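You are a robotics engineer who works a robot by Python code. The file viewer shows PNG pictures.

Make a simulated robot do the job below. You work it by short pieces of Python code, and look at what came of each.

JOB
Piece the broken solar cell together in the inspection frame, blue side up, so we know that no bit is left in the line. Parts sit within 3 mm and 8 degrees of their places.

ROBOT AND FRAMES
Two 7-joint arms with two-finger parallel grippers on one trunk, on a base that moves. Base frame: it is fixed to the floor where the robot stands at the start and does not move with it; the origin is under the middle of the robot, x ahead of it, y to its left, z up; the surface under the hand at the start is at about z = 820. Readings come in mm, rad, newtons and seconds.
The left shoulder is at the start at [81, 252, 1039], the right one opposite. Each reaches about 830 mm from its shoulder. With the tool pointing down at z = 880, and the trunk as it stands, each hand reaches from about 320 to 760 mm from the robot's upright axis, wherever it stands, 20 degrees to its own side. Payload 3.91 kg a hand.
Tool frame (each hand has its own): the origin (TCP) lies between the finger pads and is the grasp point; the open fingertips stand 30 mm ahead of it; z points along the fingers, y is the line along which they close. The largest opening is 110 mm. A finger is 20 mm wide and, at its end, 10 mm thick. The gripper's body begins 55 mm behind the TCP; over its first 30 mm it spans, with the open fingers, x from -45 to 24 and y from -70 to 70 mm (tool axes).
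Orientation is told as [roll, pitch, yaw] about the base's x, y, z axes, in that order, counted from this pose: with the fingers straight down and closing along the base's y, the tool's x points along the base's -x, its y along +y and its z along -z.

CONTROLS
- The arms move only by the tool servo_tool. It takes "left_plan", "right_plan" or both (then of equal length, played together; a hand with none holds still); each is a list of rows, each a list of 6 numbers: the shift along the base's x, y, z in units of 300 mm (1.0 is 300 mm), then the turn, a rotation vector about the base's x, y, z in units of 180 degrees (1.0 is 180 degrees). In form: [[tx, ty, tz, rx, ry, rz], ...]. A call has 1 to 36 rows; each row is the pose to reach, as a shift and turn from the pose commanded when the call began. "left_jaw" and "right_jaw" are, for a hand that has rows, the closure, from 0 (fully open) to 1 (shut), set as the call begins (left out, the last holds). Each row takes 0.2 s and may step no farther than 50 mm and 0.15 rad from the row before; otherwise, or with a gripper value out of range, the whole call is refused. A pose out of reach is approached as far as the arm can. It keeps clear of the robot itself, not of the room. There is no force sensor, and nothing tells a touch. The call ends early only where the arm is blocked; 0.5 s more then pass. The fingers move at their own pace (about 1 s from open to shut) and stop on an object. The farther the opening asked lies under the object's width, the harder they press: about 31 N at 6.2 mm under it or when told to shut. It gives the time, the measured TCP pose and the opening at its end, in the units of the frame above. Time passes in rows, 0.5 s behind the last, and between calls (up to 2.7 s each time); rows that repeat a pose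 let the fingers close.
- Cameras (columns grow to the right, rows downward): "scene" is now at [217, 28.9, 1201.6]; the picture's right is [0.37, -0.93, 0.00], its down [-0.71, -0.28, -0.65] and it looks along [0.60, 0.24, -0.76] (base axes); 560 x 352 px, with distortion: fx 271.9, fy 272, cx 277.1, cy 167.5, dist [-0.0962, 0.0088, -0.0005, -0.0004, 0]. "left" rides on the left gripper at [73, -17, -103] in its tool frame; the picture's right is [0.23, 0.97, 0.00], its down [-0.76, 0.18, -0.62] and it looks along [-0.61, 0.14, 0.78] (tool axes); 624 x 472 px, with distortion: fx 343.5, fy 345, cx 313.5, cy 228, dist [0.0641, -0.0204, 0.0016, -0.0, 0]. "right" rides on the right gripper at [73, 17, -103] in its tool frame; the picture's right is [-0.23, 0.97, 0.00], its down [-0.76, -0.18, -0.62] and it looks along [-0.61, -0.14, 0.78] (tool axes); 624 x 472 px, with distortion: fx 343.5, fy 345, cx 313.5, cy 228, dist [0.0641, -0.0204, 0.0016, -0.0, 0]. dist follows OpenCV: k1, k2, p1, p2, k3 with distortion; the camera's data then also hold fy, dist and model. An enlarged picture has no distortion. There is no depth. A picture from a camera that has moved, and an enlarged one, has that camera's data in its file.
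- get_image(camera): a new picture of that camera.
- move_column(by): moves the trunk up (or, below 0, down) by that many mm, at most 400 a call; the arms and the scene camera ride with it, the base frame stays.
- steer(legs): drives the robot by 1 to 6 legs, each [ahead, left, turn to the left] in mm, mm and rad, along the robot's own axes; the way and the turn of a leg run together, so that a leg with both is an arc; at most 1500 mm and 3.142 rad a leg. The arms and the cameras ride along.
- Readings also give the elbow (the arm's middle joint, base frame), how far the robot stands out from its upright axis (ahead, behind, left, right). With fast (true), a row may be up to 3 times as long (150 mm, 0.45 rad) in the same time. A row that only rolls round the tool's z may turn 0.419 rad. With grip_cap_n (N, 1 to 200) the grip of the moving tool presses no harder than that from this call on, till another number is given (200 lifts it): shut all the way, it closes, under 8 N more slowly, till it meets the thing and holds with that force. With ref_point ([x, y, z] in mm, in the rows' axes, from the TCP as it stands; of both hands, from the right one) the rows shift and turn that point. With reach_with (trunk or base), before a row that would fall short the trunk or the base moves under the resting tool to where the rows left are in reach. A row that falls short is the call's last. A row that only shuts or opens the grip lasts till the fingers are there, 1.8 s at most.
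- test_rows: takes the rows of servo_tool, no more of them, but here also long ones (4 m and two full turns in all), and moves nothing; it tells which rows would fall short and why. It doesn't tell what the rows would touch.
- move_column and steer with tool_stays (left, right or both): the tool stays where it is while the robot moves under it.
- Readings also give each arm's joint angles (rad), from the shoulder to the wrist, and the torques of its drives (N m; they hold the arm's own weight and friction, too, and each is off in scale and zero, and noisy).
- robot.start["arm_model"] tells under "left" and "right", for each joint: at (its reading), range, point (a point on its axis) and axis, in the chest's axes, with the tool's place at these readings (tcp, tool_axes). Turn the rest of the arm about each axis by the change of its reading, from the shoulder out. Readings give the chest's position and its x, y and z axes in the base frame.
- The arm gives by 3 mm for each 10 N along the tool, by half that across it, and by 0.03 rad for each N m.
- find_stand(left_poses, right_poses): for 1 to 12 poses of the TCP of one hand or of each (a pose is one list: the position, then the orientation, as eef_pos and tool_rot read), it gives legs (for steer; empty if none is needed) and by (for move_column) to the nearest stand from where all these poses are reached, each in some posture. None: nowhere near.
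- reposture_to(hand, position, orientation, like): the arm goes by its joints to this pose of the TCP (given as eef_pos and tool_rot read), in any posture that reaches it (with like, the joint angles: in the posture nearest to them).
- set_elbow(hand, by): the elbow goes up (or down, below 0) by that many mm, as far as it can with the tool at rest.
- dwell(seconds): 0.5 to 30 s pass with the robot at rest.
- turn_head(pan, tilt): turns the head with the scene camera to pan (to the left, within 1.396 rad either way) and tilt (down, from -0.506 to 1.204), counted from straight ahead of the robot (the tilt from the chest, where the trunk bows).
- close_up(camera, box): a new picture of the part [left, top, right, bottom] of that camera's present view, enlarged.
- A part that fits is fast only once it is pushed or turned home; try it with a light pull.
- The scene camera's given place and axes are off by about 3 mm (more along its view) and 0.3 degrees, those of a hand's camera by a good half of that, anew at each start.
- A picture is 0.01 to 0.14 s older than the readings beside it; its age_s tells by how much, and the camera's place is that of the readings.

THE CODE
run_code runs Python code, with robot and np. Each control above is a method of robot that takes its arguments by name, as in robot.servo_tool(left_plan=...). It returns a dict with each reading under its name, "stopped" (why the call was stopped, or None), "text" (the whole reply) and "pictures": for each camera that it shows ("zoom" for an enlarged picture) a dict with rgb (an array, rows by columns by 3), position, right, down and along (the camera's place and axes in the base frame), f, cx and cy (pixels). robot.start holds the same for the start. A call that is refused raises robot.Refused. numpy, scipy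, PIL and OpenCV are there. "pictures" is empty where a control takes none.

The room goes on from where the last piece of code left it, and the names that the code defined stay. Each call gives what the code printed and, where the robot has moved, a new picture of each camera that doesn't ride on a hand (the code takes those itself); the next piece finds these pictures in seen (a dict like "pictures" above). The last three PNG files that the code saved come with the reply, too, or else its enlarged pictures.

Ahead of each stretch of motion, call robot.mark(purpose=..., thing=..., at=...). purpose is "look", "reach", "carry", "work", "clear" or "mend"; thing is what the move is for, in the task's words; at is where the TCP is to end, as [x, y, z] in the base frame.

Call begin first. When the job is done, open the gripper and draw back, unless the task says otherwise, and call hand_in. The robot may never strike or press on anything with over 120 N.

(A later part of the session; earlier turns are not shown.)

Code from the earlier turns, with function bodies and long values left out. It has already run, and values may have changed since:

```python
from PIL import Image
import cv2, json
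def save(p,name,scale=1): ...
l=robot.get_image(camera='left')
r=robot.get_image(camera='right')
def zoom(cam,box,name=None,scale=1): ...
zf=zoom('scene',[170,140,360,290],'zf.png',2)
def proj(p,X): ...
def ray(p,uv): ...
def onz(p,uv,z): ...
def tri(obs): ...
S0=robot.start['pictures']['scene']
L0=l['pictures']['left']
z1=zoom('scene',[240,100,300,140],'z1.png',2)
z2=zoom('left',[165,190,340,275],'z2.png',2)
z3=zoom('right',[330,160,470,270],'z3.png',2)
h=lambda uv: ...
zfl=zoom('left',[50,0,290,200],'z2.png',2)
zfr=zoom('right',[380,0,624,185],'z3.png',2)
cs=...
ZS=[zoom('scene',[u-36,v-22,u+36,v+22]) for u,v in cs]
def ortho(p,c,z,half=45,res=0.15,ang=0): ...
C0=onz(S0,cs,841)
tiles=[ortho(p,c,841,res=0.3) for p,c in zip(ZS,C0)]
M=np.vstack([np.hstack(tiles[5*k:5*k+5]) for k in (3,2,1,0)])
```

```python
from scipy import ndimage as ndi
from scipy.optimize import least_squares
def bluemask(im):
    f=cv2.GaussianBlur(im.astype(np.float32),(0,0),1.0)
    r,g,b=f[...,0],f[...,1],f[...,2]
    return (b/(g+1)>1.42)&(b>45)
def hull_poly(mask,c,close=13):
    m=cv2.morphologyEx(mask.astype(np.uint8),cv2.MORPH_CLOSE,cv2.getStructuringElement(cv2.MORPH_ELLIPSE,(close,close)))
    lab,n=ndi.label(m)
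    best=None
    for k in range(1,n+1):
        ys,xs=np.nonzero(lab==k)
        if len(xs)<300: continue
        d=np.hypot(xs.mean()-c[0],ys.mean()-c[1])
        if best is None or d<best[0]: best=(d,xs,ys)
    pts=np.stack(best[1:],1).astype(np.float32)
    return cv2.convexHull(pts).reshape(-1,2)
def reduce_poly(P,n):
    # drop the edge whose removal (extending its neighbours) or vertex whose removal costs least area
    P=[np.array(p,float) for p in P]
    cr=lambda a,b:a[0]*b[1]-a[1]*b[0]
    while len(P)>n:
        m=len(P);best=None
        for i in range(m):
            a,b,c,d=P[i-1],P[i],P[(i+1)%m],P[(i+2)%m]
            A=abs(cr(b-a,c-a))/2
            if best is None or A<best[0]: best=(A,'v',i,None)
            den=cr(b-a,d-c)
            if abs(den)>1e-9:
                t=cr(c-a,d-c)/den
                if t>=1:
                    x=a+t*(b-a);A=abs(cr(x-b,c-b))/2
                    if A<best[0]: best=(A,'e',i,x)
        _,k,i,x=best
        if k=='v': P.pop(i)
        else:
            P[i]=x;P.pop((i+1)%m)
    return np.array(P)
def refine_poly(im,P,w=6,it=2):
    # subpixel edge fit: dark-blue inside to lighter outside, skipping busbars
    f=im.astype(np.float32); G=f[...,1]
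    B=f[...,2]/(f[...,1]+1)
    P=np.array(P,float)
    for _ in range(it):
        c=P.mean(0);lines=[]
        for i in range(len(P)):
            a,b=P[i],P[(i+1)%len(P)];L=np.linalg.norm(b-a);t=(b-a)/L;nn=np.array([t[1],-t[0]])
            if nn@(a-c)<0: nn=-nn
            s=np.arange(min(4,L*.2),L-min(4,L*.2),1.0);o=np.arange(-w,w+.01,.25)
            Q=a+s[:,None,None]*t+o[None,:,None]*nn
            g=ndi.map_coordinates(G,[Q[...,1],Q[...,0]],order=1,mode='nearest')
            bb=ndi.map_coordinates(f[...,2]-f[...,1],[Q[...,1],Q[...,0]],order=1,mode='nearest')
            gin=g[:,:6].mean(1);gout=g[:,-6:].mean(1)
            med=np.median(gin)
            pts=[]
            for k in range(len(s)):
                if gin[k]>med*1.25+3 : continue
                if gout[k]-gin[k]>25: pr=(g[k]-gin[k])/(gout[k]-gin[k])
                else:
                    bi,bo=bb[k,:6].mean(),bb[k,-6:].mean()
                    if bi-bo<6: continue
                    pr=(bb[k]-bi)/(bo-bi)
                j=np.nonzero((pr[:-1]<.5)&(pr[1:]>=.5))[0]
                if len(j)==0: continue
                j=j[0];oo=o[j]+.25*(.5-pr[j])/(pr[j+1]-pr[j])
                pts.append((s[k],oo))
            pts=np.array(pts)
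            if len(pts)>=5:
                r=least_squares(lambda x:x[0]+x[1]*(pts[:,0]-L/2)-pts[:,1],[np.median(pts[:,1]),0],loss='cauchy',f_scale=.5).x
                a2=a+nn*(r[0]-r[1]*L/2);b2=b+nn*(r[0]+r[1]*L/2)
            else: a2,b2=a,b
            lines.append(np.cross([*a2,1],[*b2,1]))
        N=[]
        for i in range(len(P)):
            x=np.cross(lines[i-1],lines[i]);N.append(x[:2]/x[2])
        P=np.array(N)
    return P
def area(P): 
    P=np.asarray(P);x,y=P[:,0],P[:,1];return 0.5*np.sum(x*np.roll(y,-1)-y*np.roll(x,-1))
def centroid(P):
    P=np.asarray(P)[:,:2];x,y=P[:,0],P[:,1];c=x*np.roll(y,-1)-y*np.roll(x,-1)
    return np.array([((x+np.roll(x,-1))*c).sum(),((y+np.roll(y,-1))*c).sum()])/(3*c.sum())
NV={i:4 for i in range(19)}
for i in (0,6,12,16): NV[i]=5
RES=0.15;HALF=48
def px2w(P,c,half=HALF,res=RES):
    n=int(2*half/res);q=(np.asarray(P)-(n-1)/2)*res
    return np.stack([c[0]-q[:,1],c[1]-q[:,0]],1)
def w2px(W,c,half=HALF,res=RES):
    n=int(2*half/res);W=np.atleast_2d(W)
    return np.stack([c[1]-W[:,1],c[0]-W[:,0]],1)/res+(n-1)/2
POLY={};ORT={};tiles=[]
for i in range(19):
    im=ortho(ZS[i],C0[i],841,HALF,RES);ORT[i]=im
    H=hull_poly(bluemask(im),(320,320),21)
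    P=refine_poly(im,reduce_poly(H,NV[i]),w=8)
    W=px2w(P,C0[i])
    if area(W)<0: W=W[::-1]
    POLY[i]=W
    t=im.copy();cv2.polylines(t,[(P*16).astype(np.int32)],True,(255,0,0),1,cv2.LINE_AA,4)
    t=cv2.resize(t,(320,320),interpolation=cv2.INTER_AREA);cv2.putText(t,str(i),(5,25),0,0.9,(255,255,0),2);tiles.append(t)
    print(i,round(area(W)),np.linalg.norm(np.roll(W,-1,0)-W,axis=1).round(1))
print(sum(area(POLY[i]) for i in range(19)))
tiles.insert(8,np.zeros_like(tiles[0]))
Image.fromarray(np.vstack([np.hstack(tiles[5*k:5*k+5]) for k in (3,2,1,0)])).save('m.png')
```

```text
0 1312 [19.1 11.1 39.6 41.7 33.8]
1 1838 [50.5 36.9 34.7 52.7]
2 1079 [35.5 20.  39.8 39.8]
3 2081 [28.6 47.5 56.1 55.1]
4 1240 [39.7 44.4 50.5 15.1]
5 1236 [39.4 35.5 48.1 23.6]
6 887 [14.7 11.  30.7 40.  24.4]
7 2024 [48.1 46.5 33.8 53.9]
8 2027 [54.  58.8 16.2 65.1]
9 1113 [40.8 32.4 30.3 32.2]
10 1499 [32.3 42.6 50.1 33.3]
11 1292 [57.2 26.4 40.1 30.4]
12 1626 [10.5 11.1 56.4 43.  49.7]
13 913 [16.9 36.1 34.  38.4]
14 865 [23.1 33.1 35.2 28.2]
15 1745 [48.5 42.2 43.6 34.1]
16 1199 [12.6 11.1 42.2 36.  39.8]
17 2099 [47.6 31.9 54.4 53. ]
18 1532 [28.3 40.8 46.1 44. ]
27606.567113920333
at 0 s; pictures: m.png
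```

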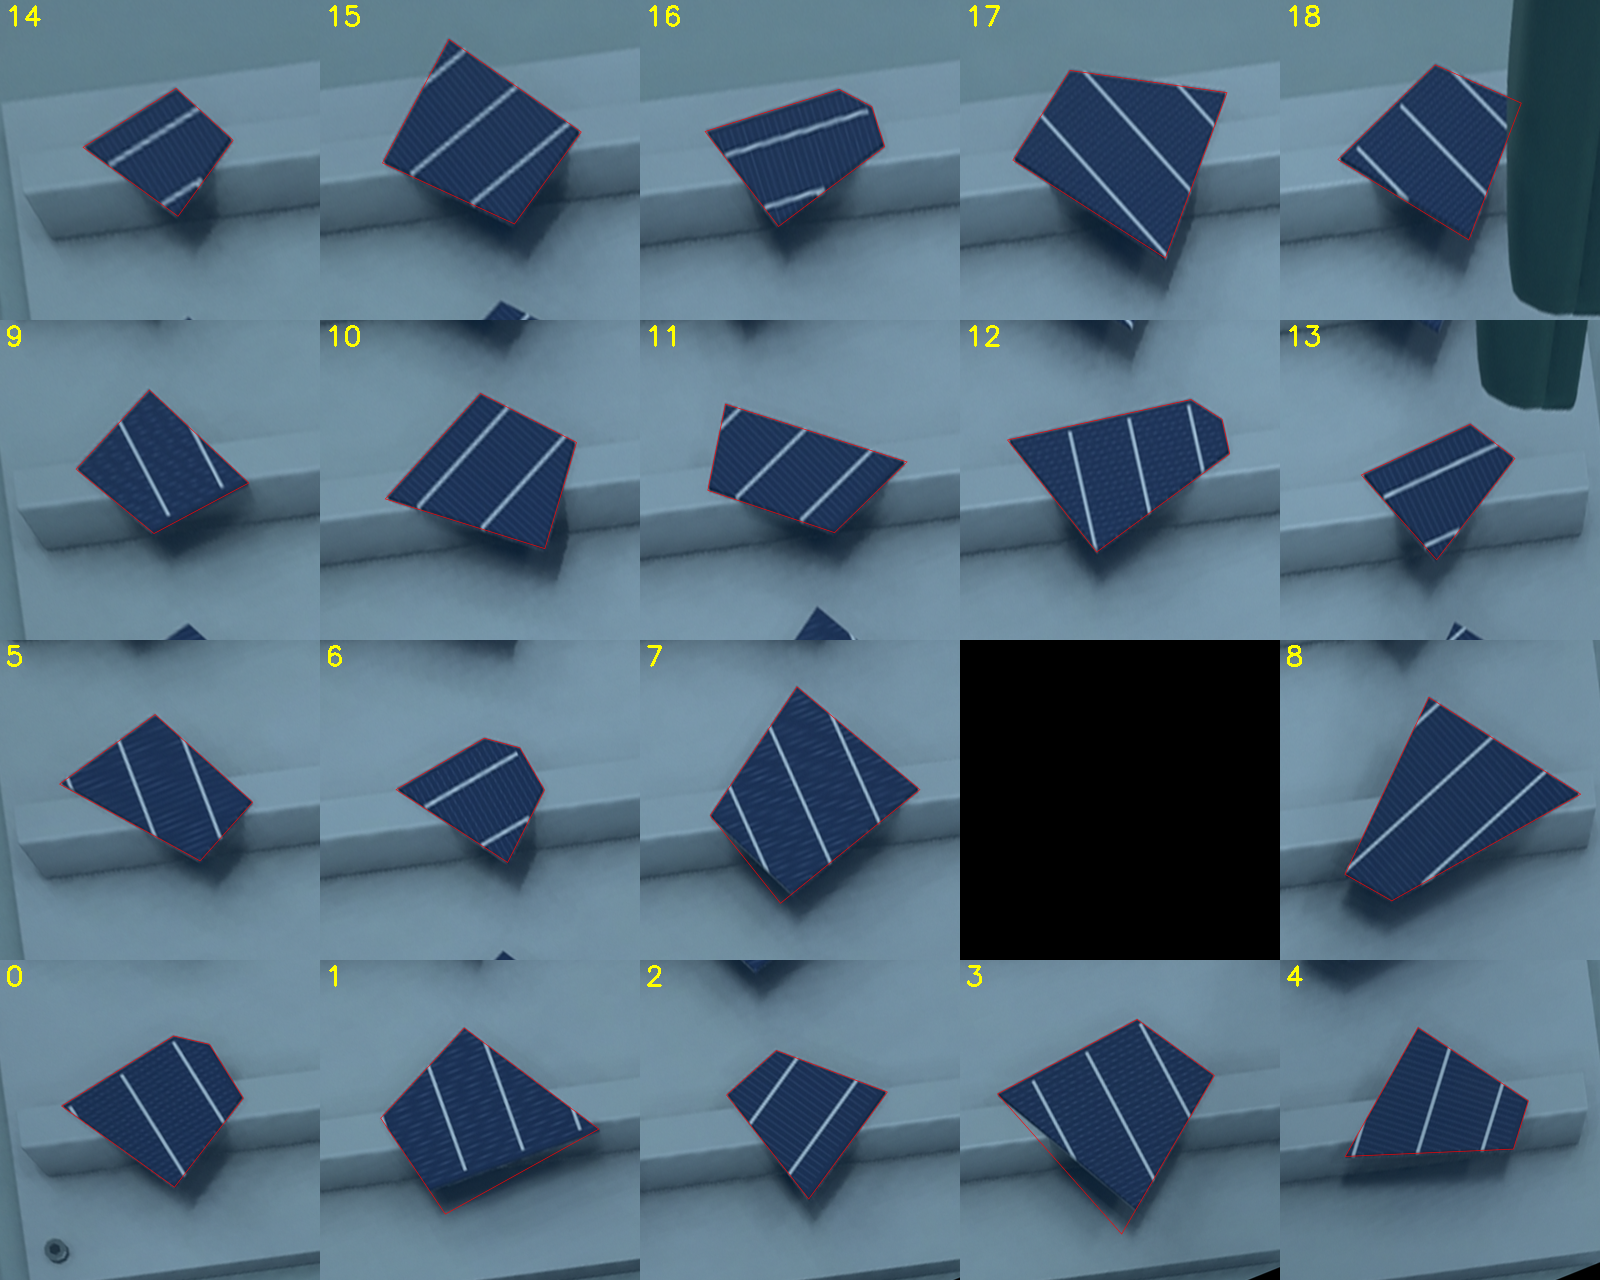

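```python
def bluemask(im,th=1.58):
    f=cv2.GaussianBlur(im.astype(np.float32),(0,0),1.5)
    r,g,b=f[...,0],f[...,1],f[...,2]
    return (b/(g+1)>th)&(b>60)&(b-g>28)
def busbars(im,Ppx):
    m=np.zeros(im.shape[:2],np.uint8);cv2.fillPoly(m,[np.round(Ppx).astype(np.int32)],1)
    m=cv2.erode(m,np.ones((7,7),np.uint8))
    g=im[...,1].astype(float);med=np.median(g[m>0]);top=np.percentile(g[m>0],99)
    w=(g>med+0.5*(top-med))&(m>0)
    lab,n=ndi.label(w);out=[]
    for k in range(1,n+1):
        ys,xs=np.nonzero(lab==k)
        if len(xs)>60: out.append(np.stack([xs,ys],1).astype(float))
    return out
BUS={};tiles=[]
for i in range(19):
    im=ORT[i]
    H=hull_poly(bluemask(im),(320,320),25)
    P=refine_poly(im,reduce_poly(H,NV[i]),w=8,it=3)
    W=px2w(P,C0[i])
    if area(W)<0: W=W[::-1]
    POLY[i]=W
    bs=[px2w(b,C0[i]) for b in busbars(im,P)]
    Cov=sum((b-b.mean(0)).T@(b-b.mean(0)) for b in bs)
    d=np.linalg.eigh(Cov)[1][:,1]
    if d[0]<0:d=-d
    nn=np.array([-d[1],d[0]]);c=centroid(W)
    offs=sorted([float((b.mean(0)-c)@nn) for b in bs])
    BUS[i]=(np.arctan2(d[1],d[0]),offs)
    print(i,round(area(W)),np.linalg.norm(np.roll(W,-1,0)-W,axis=1).round(1),round(np.degrees(BUS[i][0]),1),np.round(offs,1),np.diff(offs).round(2))
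    t=im.copy();cv2.polylines(t,[(P*16).astype(np.int32)],True,(255,0,0),1,cv2.LINE_AA,4)
    cp=w2px(c,C0[i])[0]
    Mr=cv2.getRotationMatrix2D(tuple(cp),-np.degrees(BUS[i][0]),1);Mr[:,2]+=320-cp
    t=cv2.warpAffine(t,Mr,(640,640))
    t=cv2.resize(t,(320,320),interpolation=cv2.INTER_AREA);cv2.putText(t,str(i),(5,25),0,0.9,(255,255,0),2);tiles.append(t)
print(sum(area(POLY[i]) for i in range(19)))
tiles.insert(8,np.zeros_like(tiles[0]))
Image.fromarray(np.vstack([np.hstack(tiles[5*k:5*k+5]) for k in (3,2,1,0)])).save('m.png')
```

```text
0 1312 [19.1 11.1 39.6 41.7 33.8] 32.1 [-12.9   5.4  23.5] [18.37 18.1 ]
1 1623 [51.2 37.  25.9 54.4] 19.5 [-27.6  -9.5   8.8] [18.12 18.32]
2 1078 [35.5 20.  39.8 39.8] -35.7 [-6.8 11.6] [18.39]
3 1861 [28.6 48.  54.3 46.3] 28.0 [-18.    0.3  18.4] [18.31 18.15]
4 1240 [39.7 44.4 50.5 15.1] -17.1 [-16.    2.4  20.5] [18.36 18.13]
5 1235 [39.4 35.5 48.  23.7] 20.7 [-11.    7.2  25.5] [18.17 18.32]
6 886 [14.7 11.  30.7 40.  24.4] -59.8 [-13.2   5.3] [18.45]
7 1948 [48.1 46.9 33.8 49.3] 24.1 [-15.9   2.4  20.7] [18.31 18.32]
8 2021 [54.  58.8 16.4 64.5] -47.7 [-12.5   6.   24.2] [18.42 18.24]
9 1109 [40.7 32.4 30.1 32.3] 27.7 [-14.1   4.1] [18.15]
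10 1497 [32.3 42.6 50.1 33.2] -42.1 [-8.5  9.9] [18.46]
11 1286 [57.2 26.4 39.9 30.4] -45.3 [-11.9   6.5  24.7] [18.42 18.24]
12 1615 [10.6 11.1 56.6 42.9 49.1] 12.5 [-22.6  -4.3  13.8] [18.33 18.16]
13 913 [16.9 36.1 34.  38.4] -64.9 [-14.7   3.7] [18.43]
14 863 [23.2 33.1 35.1 28.2] -57.7 [-13.5   5. ] [18.5]
15 1734 [48.2 41.9 43.5 34.1] -50.3 [-13.9   4.6  22.9] [18.46 18.26]
16 1191 [12.7 11.1 42.2 35.6 39.8] -72.6 [-13.6   4.9] [18.46]
17 2099 [47.6 31.9 54.4 53. ] 41.8 [-24.9  -6.6  11.8] [18.35 18.36]
18 1513 [28.3 40.9 46.  43. ] 44.0 [-18.6  -0.3  17.9] [18.32 18.15]
27023.98329715812
at 0 s; pictures: m.png
```

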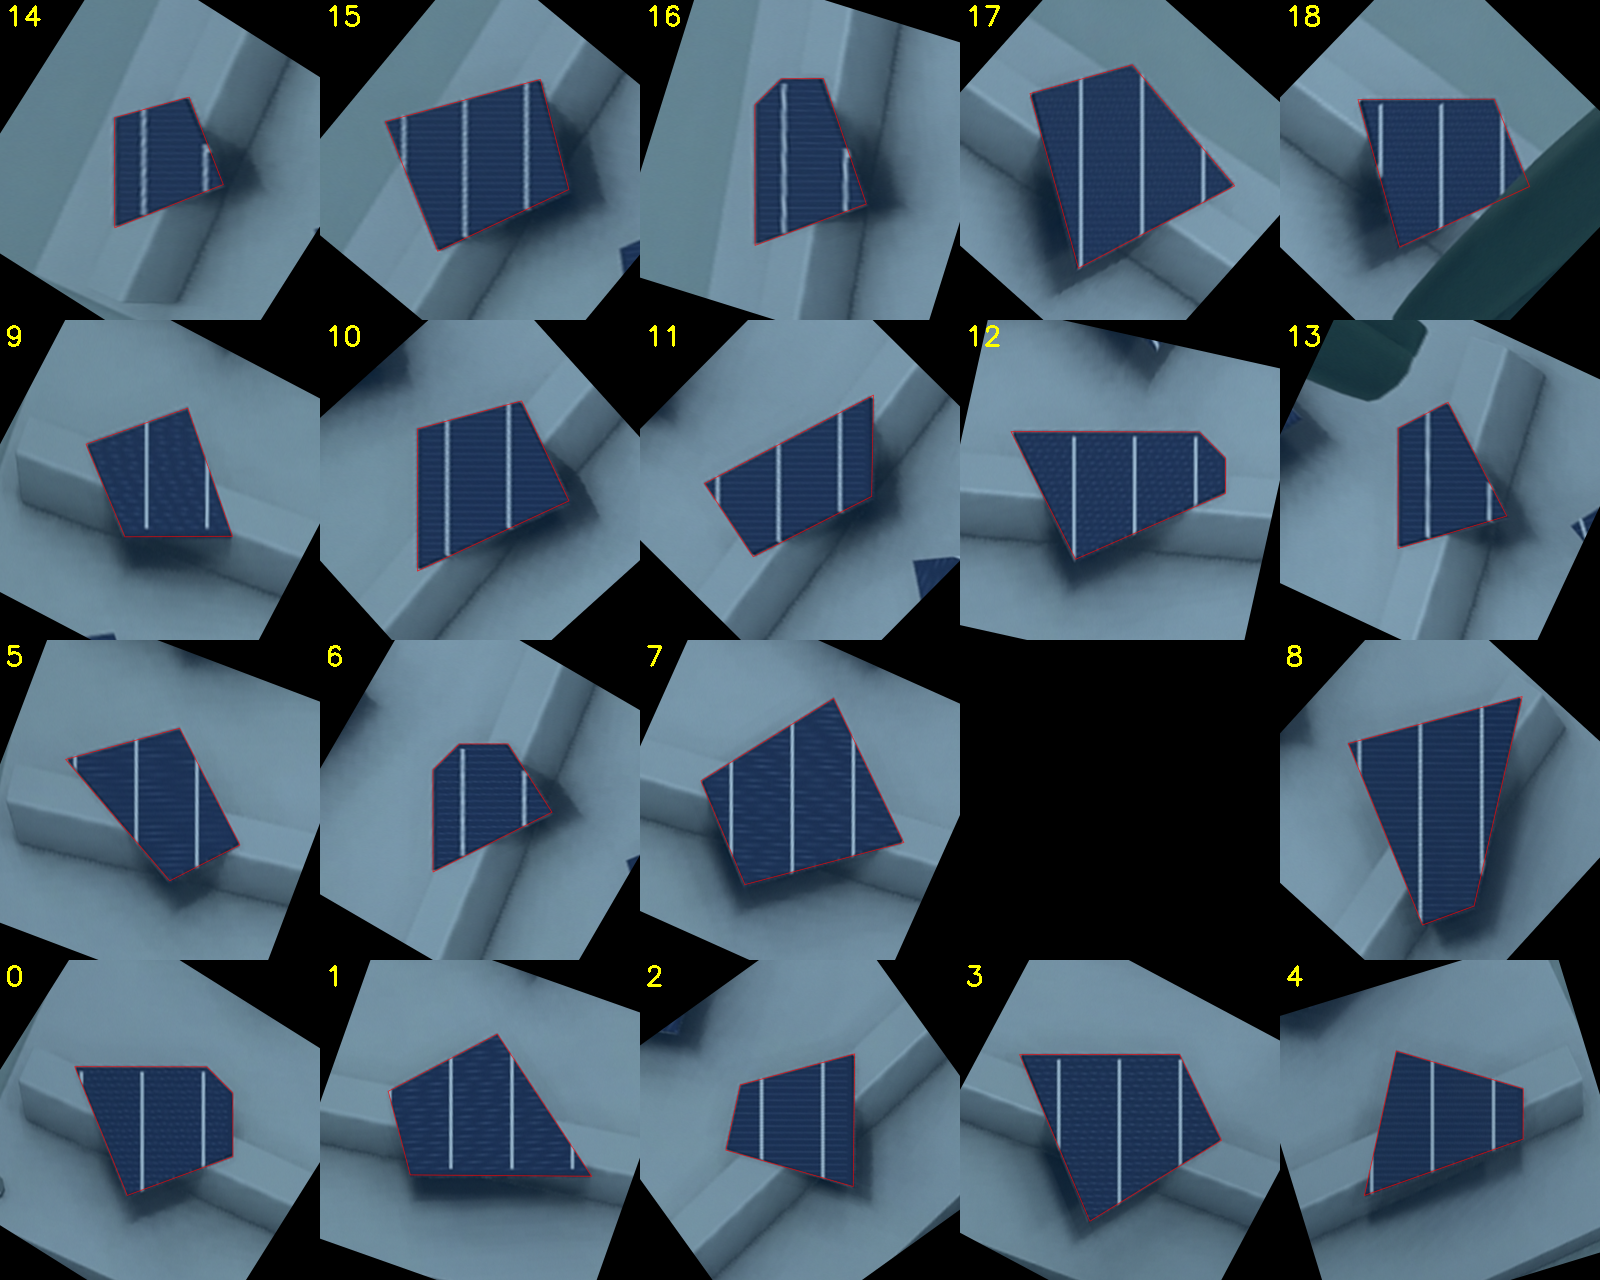

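```python
def R2(a): return np.array([[np.cos(a),-np.sin(a)],[np.sin(a),np.cos(a)]])
PITCH=166/9;SC=1.006
# cell coords: a along the busbars, b across (right-handed), centre 0
LOC={}
for i in range(19):
    c=centroid(POLY[i]);LOC[i]=(POLY[i]-c)@R2(-BUS[i][0]).T*SC
def phase(i):
    o=np.array(BUS[i][1])*SC
    return np.angle(np.exp(2j*np.pi*o/PITCH).sum())/2/np.pi*PITCH
def edges(P): return [(P[k],P[(k+1)%len(P)]) for k in range(len(P))]
CELL=np.array([[-83,-75],[-75,-83],[75,-83],[83,-75],[83,75],[75,83],[-75,83],[-83,75]],float)
def shared(P,Q,sgn=-1,tol=1.2):
    s=0
    for a,b in edges(P):
        L=np.linalg.norm(b-a);t=(b-a)/L;nn=np.array([t[1],-t[0]])
        for c,d in edges(Q):
            u=(d-c)/np.linalg.norm(d-c)
            if sgn*(u@t)<np.cos(np.radians(3)): continue
            s0,s1=sorted([(c-a)@t,(d-a)@t]);lo,hi=max(0,s0),min(L,s1)
            if hi-lo<1: continue
            m=a+t*(lo+hi)/2
            if abs((m-c)@np.array([u[1],-u[0]]))<tol: s+=hi-lo
    return s
def overlap(P,Q):
    return cv2.intersectConvexConvex(P.astype(np.float32),Q.astype(np.float32))[0]
def cands(placed):
    V=np.vstack([CELL]+[p[2] for p in placed.values()]);out=[]
    for i in range(19):
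        if i in placed: continue
        for s in (1,-1):
            P0=LOC[i]*s;ph=phase(i)*s;seenT=[]
            for v in P0:
                for w in V:
                    t=w-v;e=(t[1]+ph+PITCH/2)%PITCH-PITCH/2
                    if abs(e)>1.3: continue
                    t=t-[0,e];P=P0+t
                    if np.abs(P).max()>84: continue
                    if any(np.linalg.norm(t-q)<.7 for q in seenT): continue
                    seenT.append(t)
                    if area(P)-overlap(P,CELL)>30: continue
                    if sum(overlap(P,p[2]) for p in placed.values())>45: continue
                    sh=shared(P,CELL,1)+sum(shared(P,p[2]) for p in placed.values())
                    per=np.linalg.norm(np.roll(P,-1,0)-P,axis=1).sum()
                    out.append((sh/per,i,s,t,P))
    out.sort(key=lambda x:-x[0]);return out
import time
t0=time.time();bestsol={};sols=[]
def dfs(pl):
    global bestsol
    if len(pl)>len(bestsol): bestsol=dict(pl)
    if len(pl)==19: sols.append(dict(pl));return True
    if time.time()-t0>100: return False
    cs_=cands(pl)
    tried=[]
    for sc,i,s,t,P in cs_:
        if sc<0.33 or len(tried)>=3: break
        if any(i==j and s==s2 and np.linalg.norm(t-t2)<3 for j,s2,t2 in tried): continue
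        tried.append((i,s,t))
        pl[i]=(s,t,P)
        if dfs(pl): return True
        del pl[i]
    return False
print(dfs({}),len(bestsol),time.time()-t0)
def drawsol(sol,name='m.png'):
    im=np.full((900,900,3),255,np.uint8);f=lambda P:np.stack([450-P[:,1]*5,450-P[:,0]*5],1)
    cv2.polylines(im,[f(CELL).astype(np.int32)],True,(0,0,0),1)
    for i,(s,t,P) in sol.items():
        cv2.polylines(im,[(f(P)*16).astype(np.int32)],True,(200,0,0),1,cv2.LINE_AA,4)
        c=f(centroid(P)[None])[0];cv2.putText(im,f"{i}{'+' if s>0 else '-'}",(int(c[0])-20,int(c[1])+8),0,.8,(0,0,200),2)
    Image.fromarray(im).save(name)
drawsol(bestsol)
```

```text
False 17 100.04187560081482
at 0 s; pictures: m.png
```

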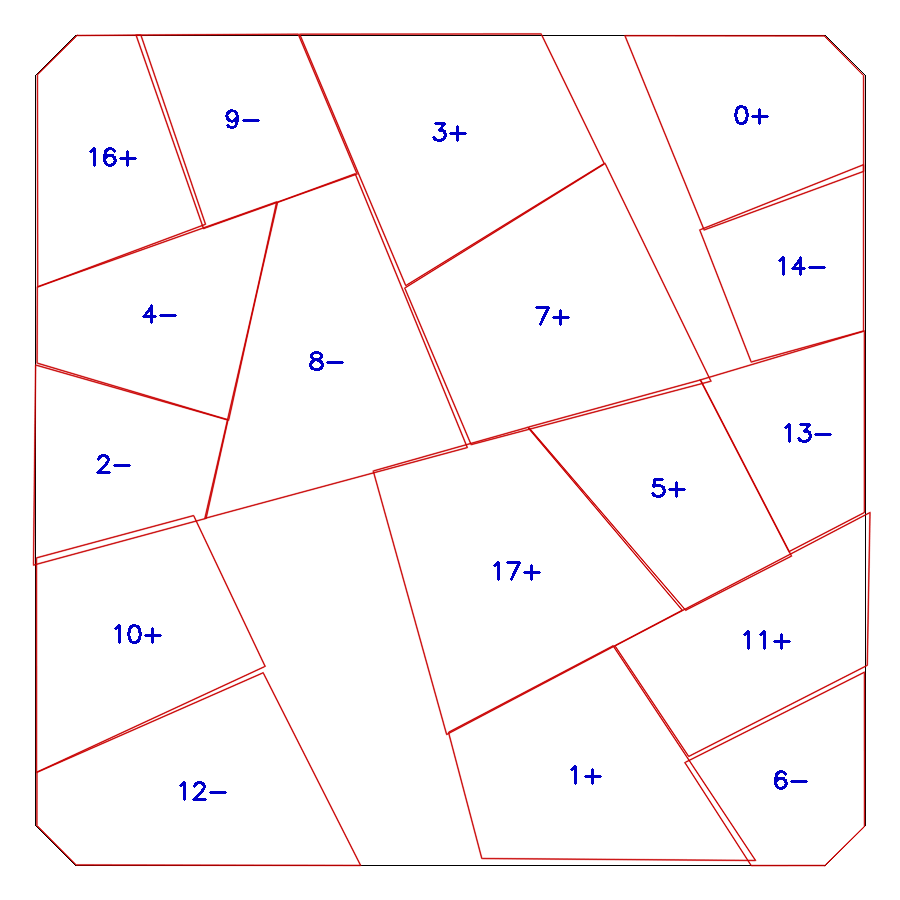

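```python
seed={i:v for i,v in bestsol.items() if i not in (0,14,10,12)}
s,t,P=bestsol[12];seed[12]=(1,-t,-P)
s,t,P=bestsol[0];seed[0]=(-1,-t,-P)
bestsol={};t0=time.time()
print(dfs(seed),len(bestsol));drawsol(bestsol)
```

```text
False 18
at 0 s; pictures: m.png
```

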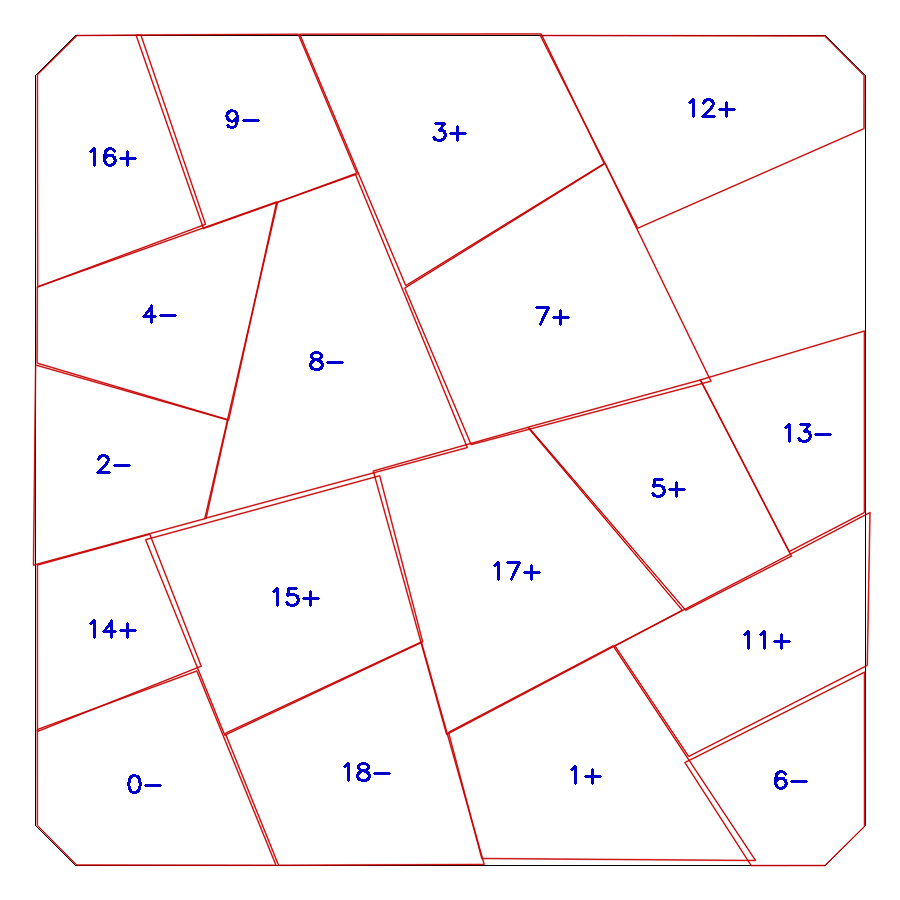

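```python
SOL=dict(bestsol)
P0=-LOC[10];t=np.array([0,0.]);
k=np.argmin(P0[:,1]+0.01*P0[:,0]); t=np.array([23.8,-83])-P0[k]
SOL[10]=(-1,t,P0+t);drawsol(SOL)
fa=zoom('left',[110,100,210,190],'z1.png',2)
fb=zoom('left',[400,165,500,255],'z2.png',2)
for pose in [[852,-8,868,0,0,0],[806,348,868,0,0,0],[370,50,868,0,0,0],[360,180,868,0,0,0]]:
    d=(np.array(pose[:3])-robot.start['left_eef_pos'])/300
    print(pose,robot.test_rows(left_plan=[[*d,0,0,0]])['text'])
print(robot.find_stand(left_poses=[[852,-8,868,0,0,0],[806,348,868,0,0,0],[385,50,868,0,0,0],[365,180,868,0,0,0]]))
```

```text
[852, -8, 868, 0, 0, 0] left hand would fall short: row 1 (row 1: joint 2 at its end (1 is at the shoulder); short by 418.0 mm and 0.0 rad; no clear posture reaches the last pose from here; it does with the base 300.0 mm ahead and 0.0 to the left; with reach_with the robot looks for a place from which the rows are in reach)
[806, 348, 868, 0, 0, 0] left hand would fall short: row 1 (row 1: joint 2 at its end (1 is at the shoulder); short by 171.0 mm and 0.0 rad; no clear posture reaches the last pose from here; it does with the base 200.0 mm ahead and 0.0 to the left; with reach_with the robot looks for a place from which the rows are in reach)
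[370, 50, 868, 0, 0, 0] left hand would fall short: row 1 (row 1: joint 2 at its end (1 is at the shoulder); short by 86.0 mm and 0.0 rad; another posture of the arm reaches the last pose; with reach_with the robot looks for a place from which the rows are in reach)
[360, 180, 868, 0, 0, 0] every row is in reach
{'stopped': None, 'text': 'legs: None\nby: None', 'legs': None, 'by': None, 'pictures': {}}
at 0 s; pictures: scene, m.png, z1.png, z2.png
```

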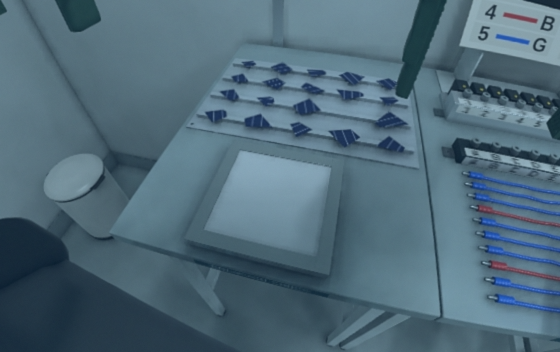

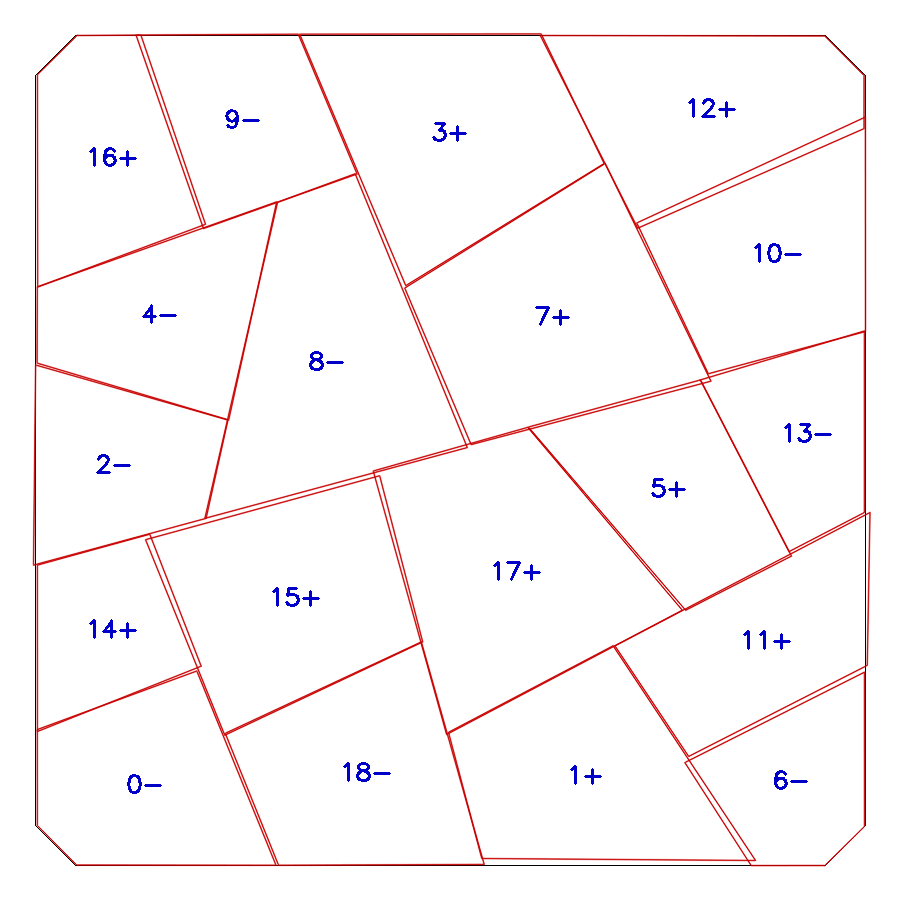

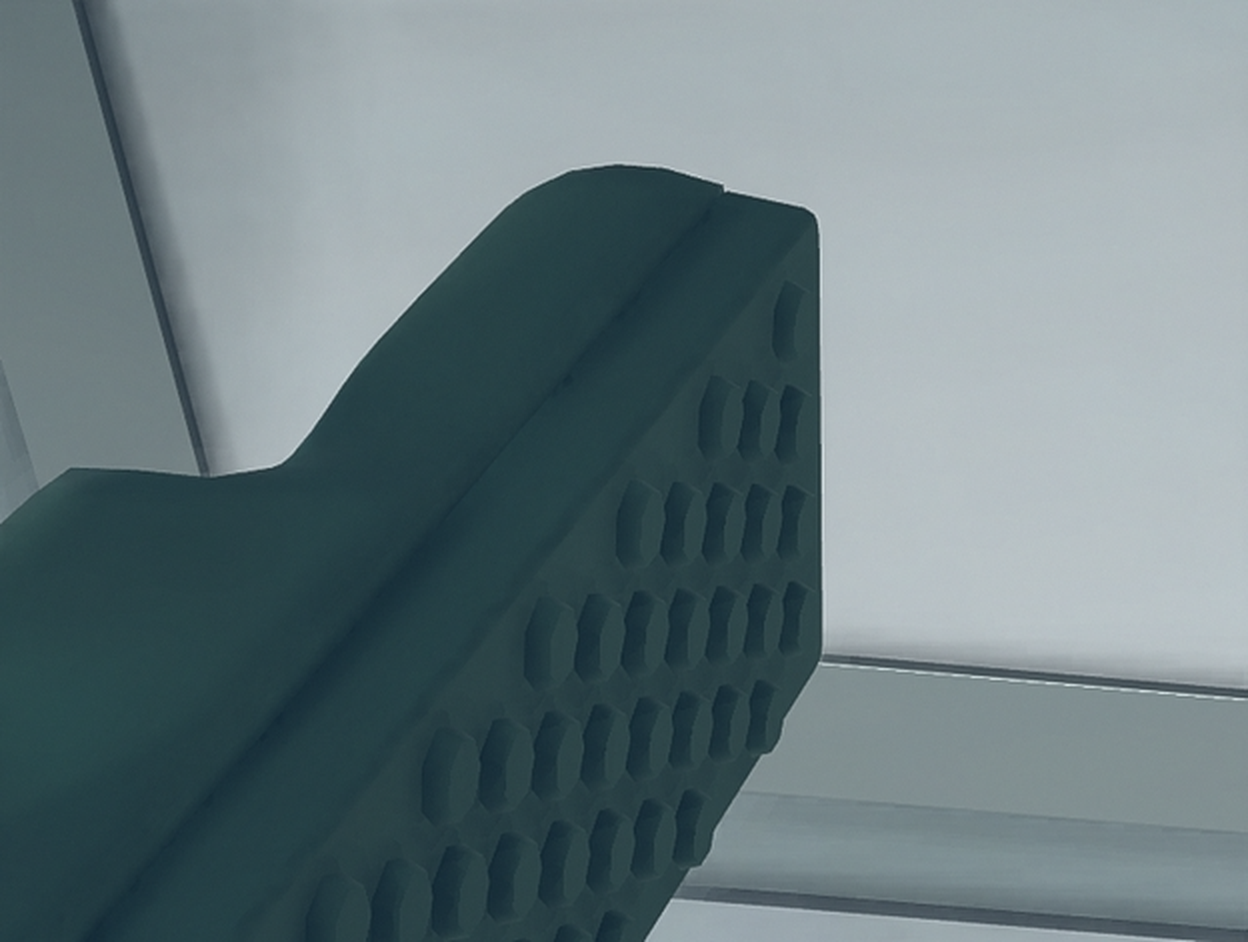

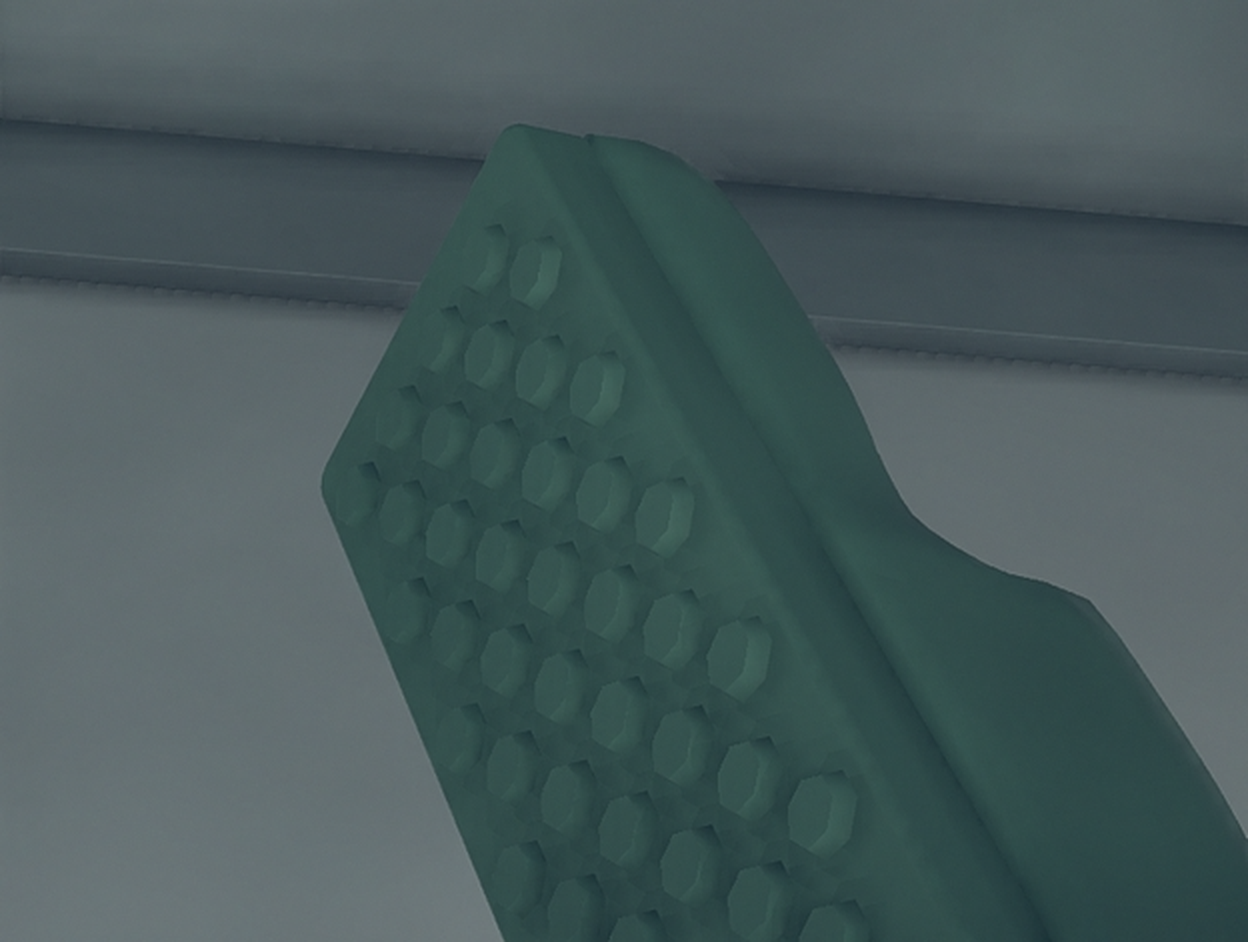

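```python
from scipy.spatial.transform import Rotation as Rot
AM=robot.start['arm_model']
def fk_chest(hand,q,full=False):
    m=AM[hand];R=np.eye(3);t=np.zeros(3);pts=[];axs=[]
    for k in range(7):
        p=np.array(m['point'][k]);a=np.array(m['axis'][k]);a=a/np.linalg.norm(a)
        pts.append(R@p+t);axs.append(R@a)
        Rk=Rot.from_rotvec(a*(q[k]-m['at'][k])).as_matrix()
        t=R@(p-Rk@p)+t;R=R@Rk
    P=R@np.array(m['tcp'])+t;A=R@np.array(m['tool_axes']).T
    return (P,A,np.array(pts),np.array(axs)) if full else (P,A)
CH=np.array(robot.start['chest position']);CA=np.array(robot.start['chest axes']).T
for hnd in ('left','right'):
    P,A,pts,axs=fk_chest(hnd,robot.start[hnd+'_joint angles'],True)
    print(CA@P+CH,(CA@A).round(3));print((pts@CA.T+CH).round(0))
    P,A,pts,axs=fk_chest(hnd,np.zeros(7),True);print(P.round(0),'\n',pts.round(0),'\n',axs.round(2),'\n',A.round(2))
print('table edge',onz(S0,[(112,235),(440,319),(242,43)],820).round(0))
zl=zoom('scene',[160,230,440,352],'z1.png',2)
print('feet',onz(S0,[(218,314),(335,345)],0).round(0))
LP=[[806,348,868,0,0,0],[814,258,868,0,0,0],[829,169,868,0,0,0],[385,50,868,0,0,0],[365,180,868,0,0,0]]
RP=[[852,-8,868,0,0,0],[841,82,868,0,0,0],[385,50,868,0,0,0],[365,180,868,0,0,0]]
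print(robot.find_stand(left_poses=LP)['text'])
print(robot.find_stand(right_poses=RP)['text'])
print(robot.find_stand(left_poses=LP,right_poses=RP)['text'])
```

```text
[ 336.96967033  271.23820183 1162.39573572] [[-1.    -0.001  0.001]
 [-0.001  1.     0.   ]
 [-0.001  0.    -1.   ]]
[[  81.  182. 1039.]
 [  81.  252. 1039.]
 [  90.  327. 1103.]
 [ 133.  488. 1269.]
 [ 206.  429. 1312.]
 [ 337.  271. 1352.]
 [ 337.  271. 1297.]]
[  20.  252. -830.] 
 [[  20.  182.    0.]
 [  20.  252.    0.]
 [  20.  252. -100.]
 [  50.  252. -333.]
 [  20.  252. -431.]
 [  20.  252. -640.]
 [  20.  252. -695.]] 
 [[ 0. -1.  0.]
 [ 1.  0. -0.]
 [ 0. -0.  1.]
 [-0. -1. -0.]
 [ 0. -0.  1.]
 [-0. -1. -0.]
 [ 0. -0.  1.]] 
 [[-1.  0. -0.]
 [ 0.  1.  0.]
 [ 0.  0. -1.]]
[ 428.93728885  -58.01908283 1105.29732058] [[-1.     0.001  0.002]
 [ 0.001  1.    -0.   ]
 [-0.002 -0.    -1.   ]]
[[  81. -182. 1039.]
 [  81. -252. 1039.]
 [ 171. -283. 1069.]
 [ 386. -329. 1154.]
 [ 418. -247. 1206.]
 [ 429.  -58. 1295.]
 [ 429.  -58. 1240.]]
[  20. -252. -830.] 
 [[  20. -182.    0.]
 [  20. -252.    0.]
 [  20. -252. -100.]
 [  50. -252. -333.]
 [  20. -252. -431.]
 [  20. -252. -640.]
 [  20. -252. -695.]] 
 [[ 0. -1.  0.]
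 [-1.  0. -0.]
 [-0.  0. -1.]
 [ 0. -1. -0.]
 [-0.  0. -1.]
 [-0. -1.  0.]
 [-0.  0. -1.]] 
 [[-1.  0. -0.]
 [ 0.  1.  0.]
 [ 0.  0. -1.]]
table edge [[ 292.  340.  820.]
 [ 356. -146.  820.]
 [ 953.  443.  820.]]
feet [[ 350.  342.    0.]
 [ 417. -131.    0.]]
legs: [[150.0, 600.0, 0.0], [0.0, 0.0, -1.571]]
by: 0.0
legs: [[600.0, 600.0, 0.0]]
by: 0.0
legs: None
by: None
at 0 s; pictures: scene, z1.png
```

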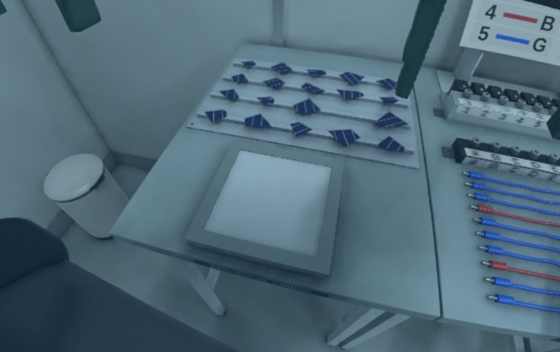

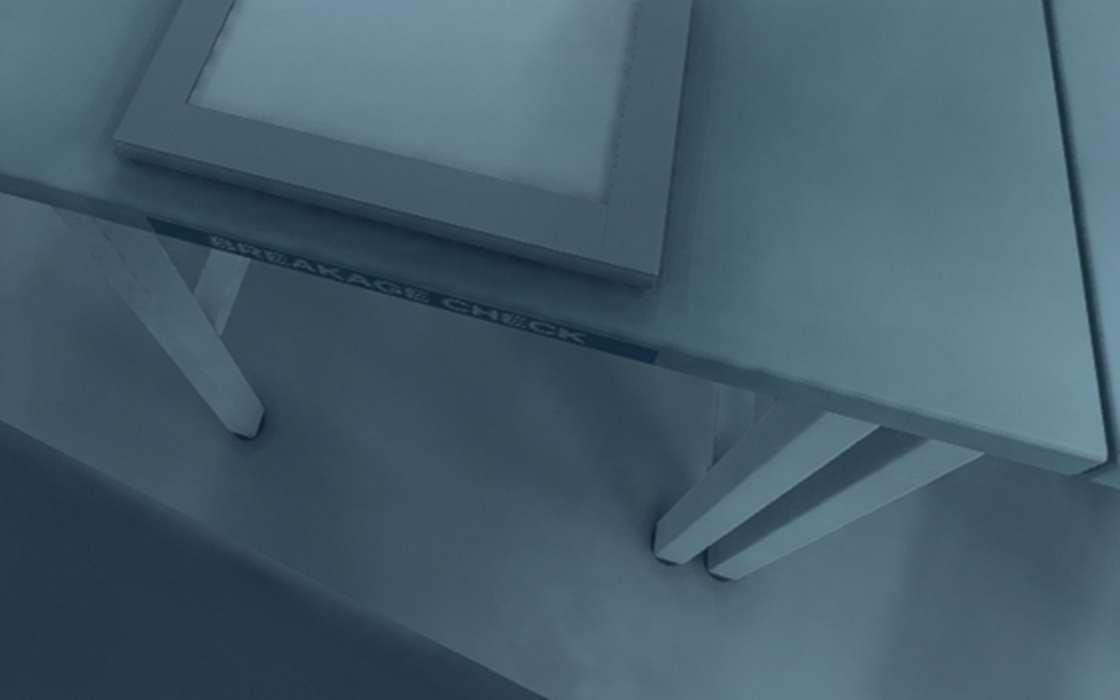

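```python
for x in (680,700,720,740,760,780,800,830):
    d=(np.array([x,252,866])-robot.start['left_eef_pos'])/300
    t=robot.test_rows(left_plan=[[*d,0,0,0]])['text']
    print(x,t[:330]);print('   ',robot.find_stand(left_poses=[[x,252,866,0,0,0]])['text'].replace('\n',' '))
print('bin',onz(S0,[(100,236)],0).round(0),onz(S0,[(74,176)],400).round(0),'wall',onz(S0,[(105,160),(150,168)],0).round(0))
print(tri([(S0,(74,175)),(L0,(577,138))]))
```

```text
680 left hand would fall short: row 1 (row 1: joint 2 at its end (1 is at the shoulder); short by 53.0 mm and 0.0 rad; another posture of the arm reaches the last pose; with reach_with the robot looks for a place from which the rows are in reach)
    legs: [[75.0, 0.0, 0.0]] by: -100.0
700 left hand would fall short: row 1 (row 1: joint 2 at its end (1 is at the shoulder); short by 80.0 mm and 0.0 rad; another posture of the arm reaches the last pose; with reach_with the robot looks for a place from which the rows are in reach)
    legs: [[150.0, 75.0, 0.0]] by: 0.0
720 left hand would fall short: row 1 (row 1: joint 2 at its end (1 is at the shoulder); short by 105.0 mm and 0.0 rad; another posture of the arm reaches the last pose; with reach_with the robot looks for a place from which the rows are in reach)
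    legs: [[150.0, 75.0, 0.0]] by: 0.0
740 left hand would fall short: row 1 (row 1: joint 2 at its end (1 is at the shoulder); short by 129.0 mm and 0.0 rad; no clear posture reaches the last pose from here; it does with the base 100.0 mm ahead and 0.0 to the left; it does with the tool turned by [0.367, -0.367, 0.0] rad about the base axes; with reach_with the robot lo
    legs: [[150.0, 75.0, 0.0]] by: 0.0
760 left hand would fall short: row 1 (row 1: joint 2 at its end (1 is at the shoulder); short by 153.0 mm and 0.0 rad; no clear posture reaches the last pose from here; it does with the base 100.0 mm ahead and 0.0 to the left; it does with the tool turned by [0.0, -0.524, 0.0] rad about the base axes; with reach_with the robot look
    legs: [[150.0, 75.0, 0.0], [0.0, 0.0, -0.262]] by: 0.0
780 left hand would fall short: row 1 (row 1: joint 2 at its end (1 is at the shoulder); short by 178.0 mm and 0.0 rad; no clear posture reaches the last pose from here; it does with the base 100.0 mm ahead and 0.0 to the left and the trunk moved by -150.0; with reach_with the robot looks for a place from which the rows are in reach
    legs: [[150.0, 75.0, 0.0], [0.0, 0.0, -0.262]] by: 0.0
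800 left hand would fall short: row 1 (row 1: joint 2 at its end (1 is at the shoulder); short by 201.0 mm and 0.0 rad; no clear posture reaches the last pose from here; it does with the base 200.0 mm ahead and 0.0 to the left; with reach_with the robot looks for a place from which the rows are in reach)
    legs: [[150.0, 75.0, 0.0], [0.0, 0.0, -0.262]] by: 0.0
830 left hand would fall short: row 1 (row 1: joint 2 at its end (1 is at the shoulder); short by 236.0 mm and 0.0 rad; no clear posture reaches the last pose from here; it does with the base 200.0 mm ahead and 0.0 to the left; with reach_with the robot looks for a place from which the rows are in reach)
    legs: [[150.0, 75.0, 0.0], [0.0, 0.0, -0.524]] by: 0.0
bin [[ 422. 1062.    0.]] [[ 507. 1019.  400.]] wall [[ 826. 1423.    0.]
 [ 883. 1108.    0.]]
(array([485.31681457, 967.3262274 , 446.81852374]), [8.409615538492817, 8.409615538492794])
at 0 s; pictures: scene
```

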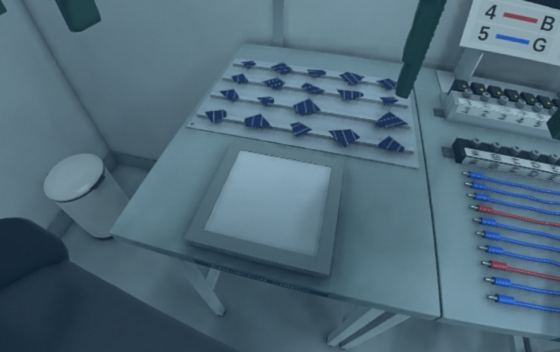

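```python
def ortho_big(ps,x0,x1,y0,y1,z,res):
    xs=np.arange(x1,x0,-res);ys=np.arange(y1,y0,-res)
    Y,X=np.meshgrid(ys,xs);W=np.stack([X,Y,np.full_like(X,z)],-1).reshape(-1,3)
    out=np.zeros(X.shape+(3,),np.uint8);bestd=np.full(X.shape,-1e9)
    for p in ps:
        uv=proj(p,W).reshape(X.shape+(2,)).astype(np.float32);H,Wd=p['rgb'].shape[:2]
        d=np.minimum(np.minimum(uv[...,0],Wd-1-uv[...,0]),np.minimum(uv[...,1],H-1-uv[...,1]))
        im=cv2.remap(np.asarray(p['rgb']).astype(np.uint8),uv[...,0],uv[...,1],cv2.INTER_LINEAR)
        m=(d>0)&(d>bestd);out[m]=im[m];bestd[m]=d[m]
    return out
big=ortho_big(ZS,540,900,-100,400,841,0.33)
cen=np.array([centroid(POLY[i]) for i in range(19)])
ROWS=[[0,1,2,3,4],[5,6,7,8],[9,10,11,12,13],[14,15,16,17,18]]
for c in cen: cv2.circle(big,(int((400-c[1])/.33),int((900-c[0])/.33)),3,(255,0,0),-1)
for rw in ROWS:
    k=np.polyfit(cen[rw,1],cen[rw,0],1);print(np.degrees(np.arctan(k[0])).round(2),k[1].round(1),(np.polyval(k,cen[rw,1])-cen[rw,0]).round(1))
Image.fromarray(big).save('m.png')
zz=zoom('left',[280,200,345,249],'z1.png',2)
zz2=zoom('right',[325,195,390,244],'z2.png',2)
```

```text
-7.64 631.9 [ 0.1 -0.1 -0.1  0.   0. ]
-7.16 705.6 [-1.4  1.5  0.7 -0.7]
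-7.62 780.6 [ 0.   0.1 -0.1 -0.1  0.1]
-7.56 855.0 [-0.  0.  0. -0. -0.]
at 0 s; pictures: m.png, z1.png, z2.png
```

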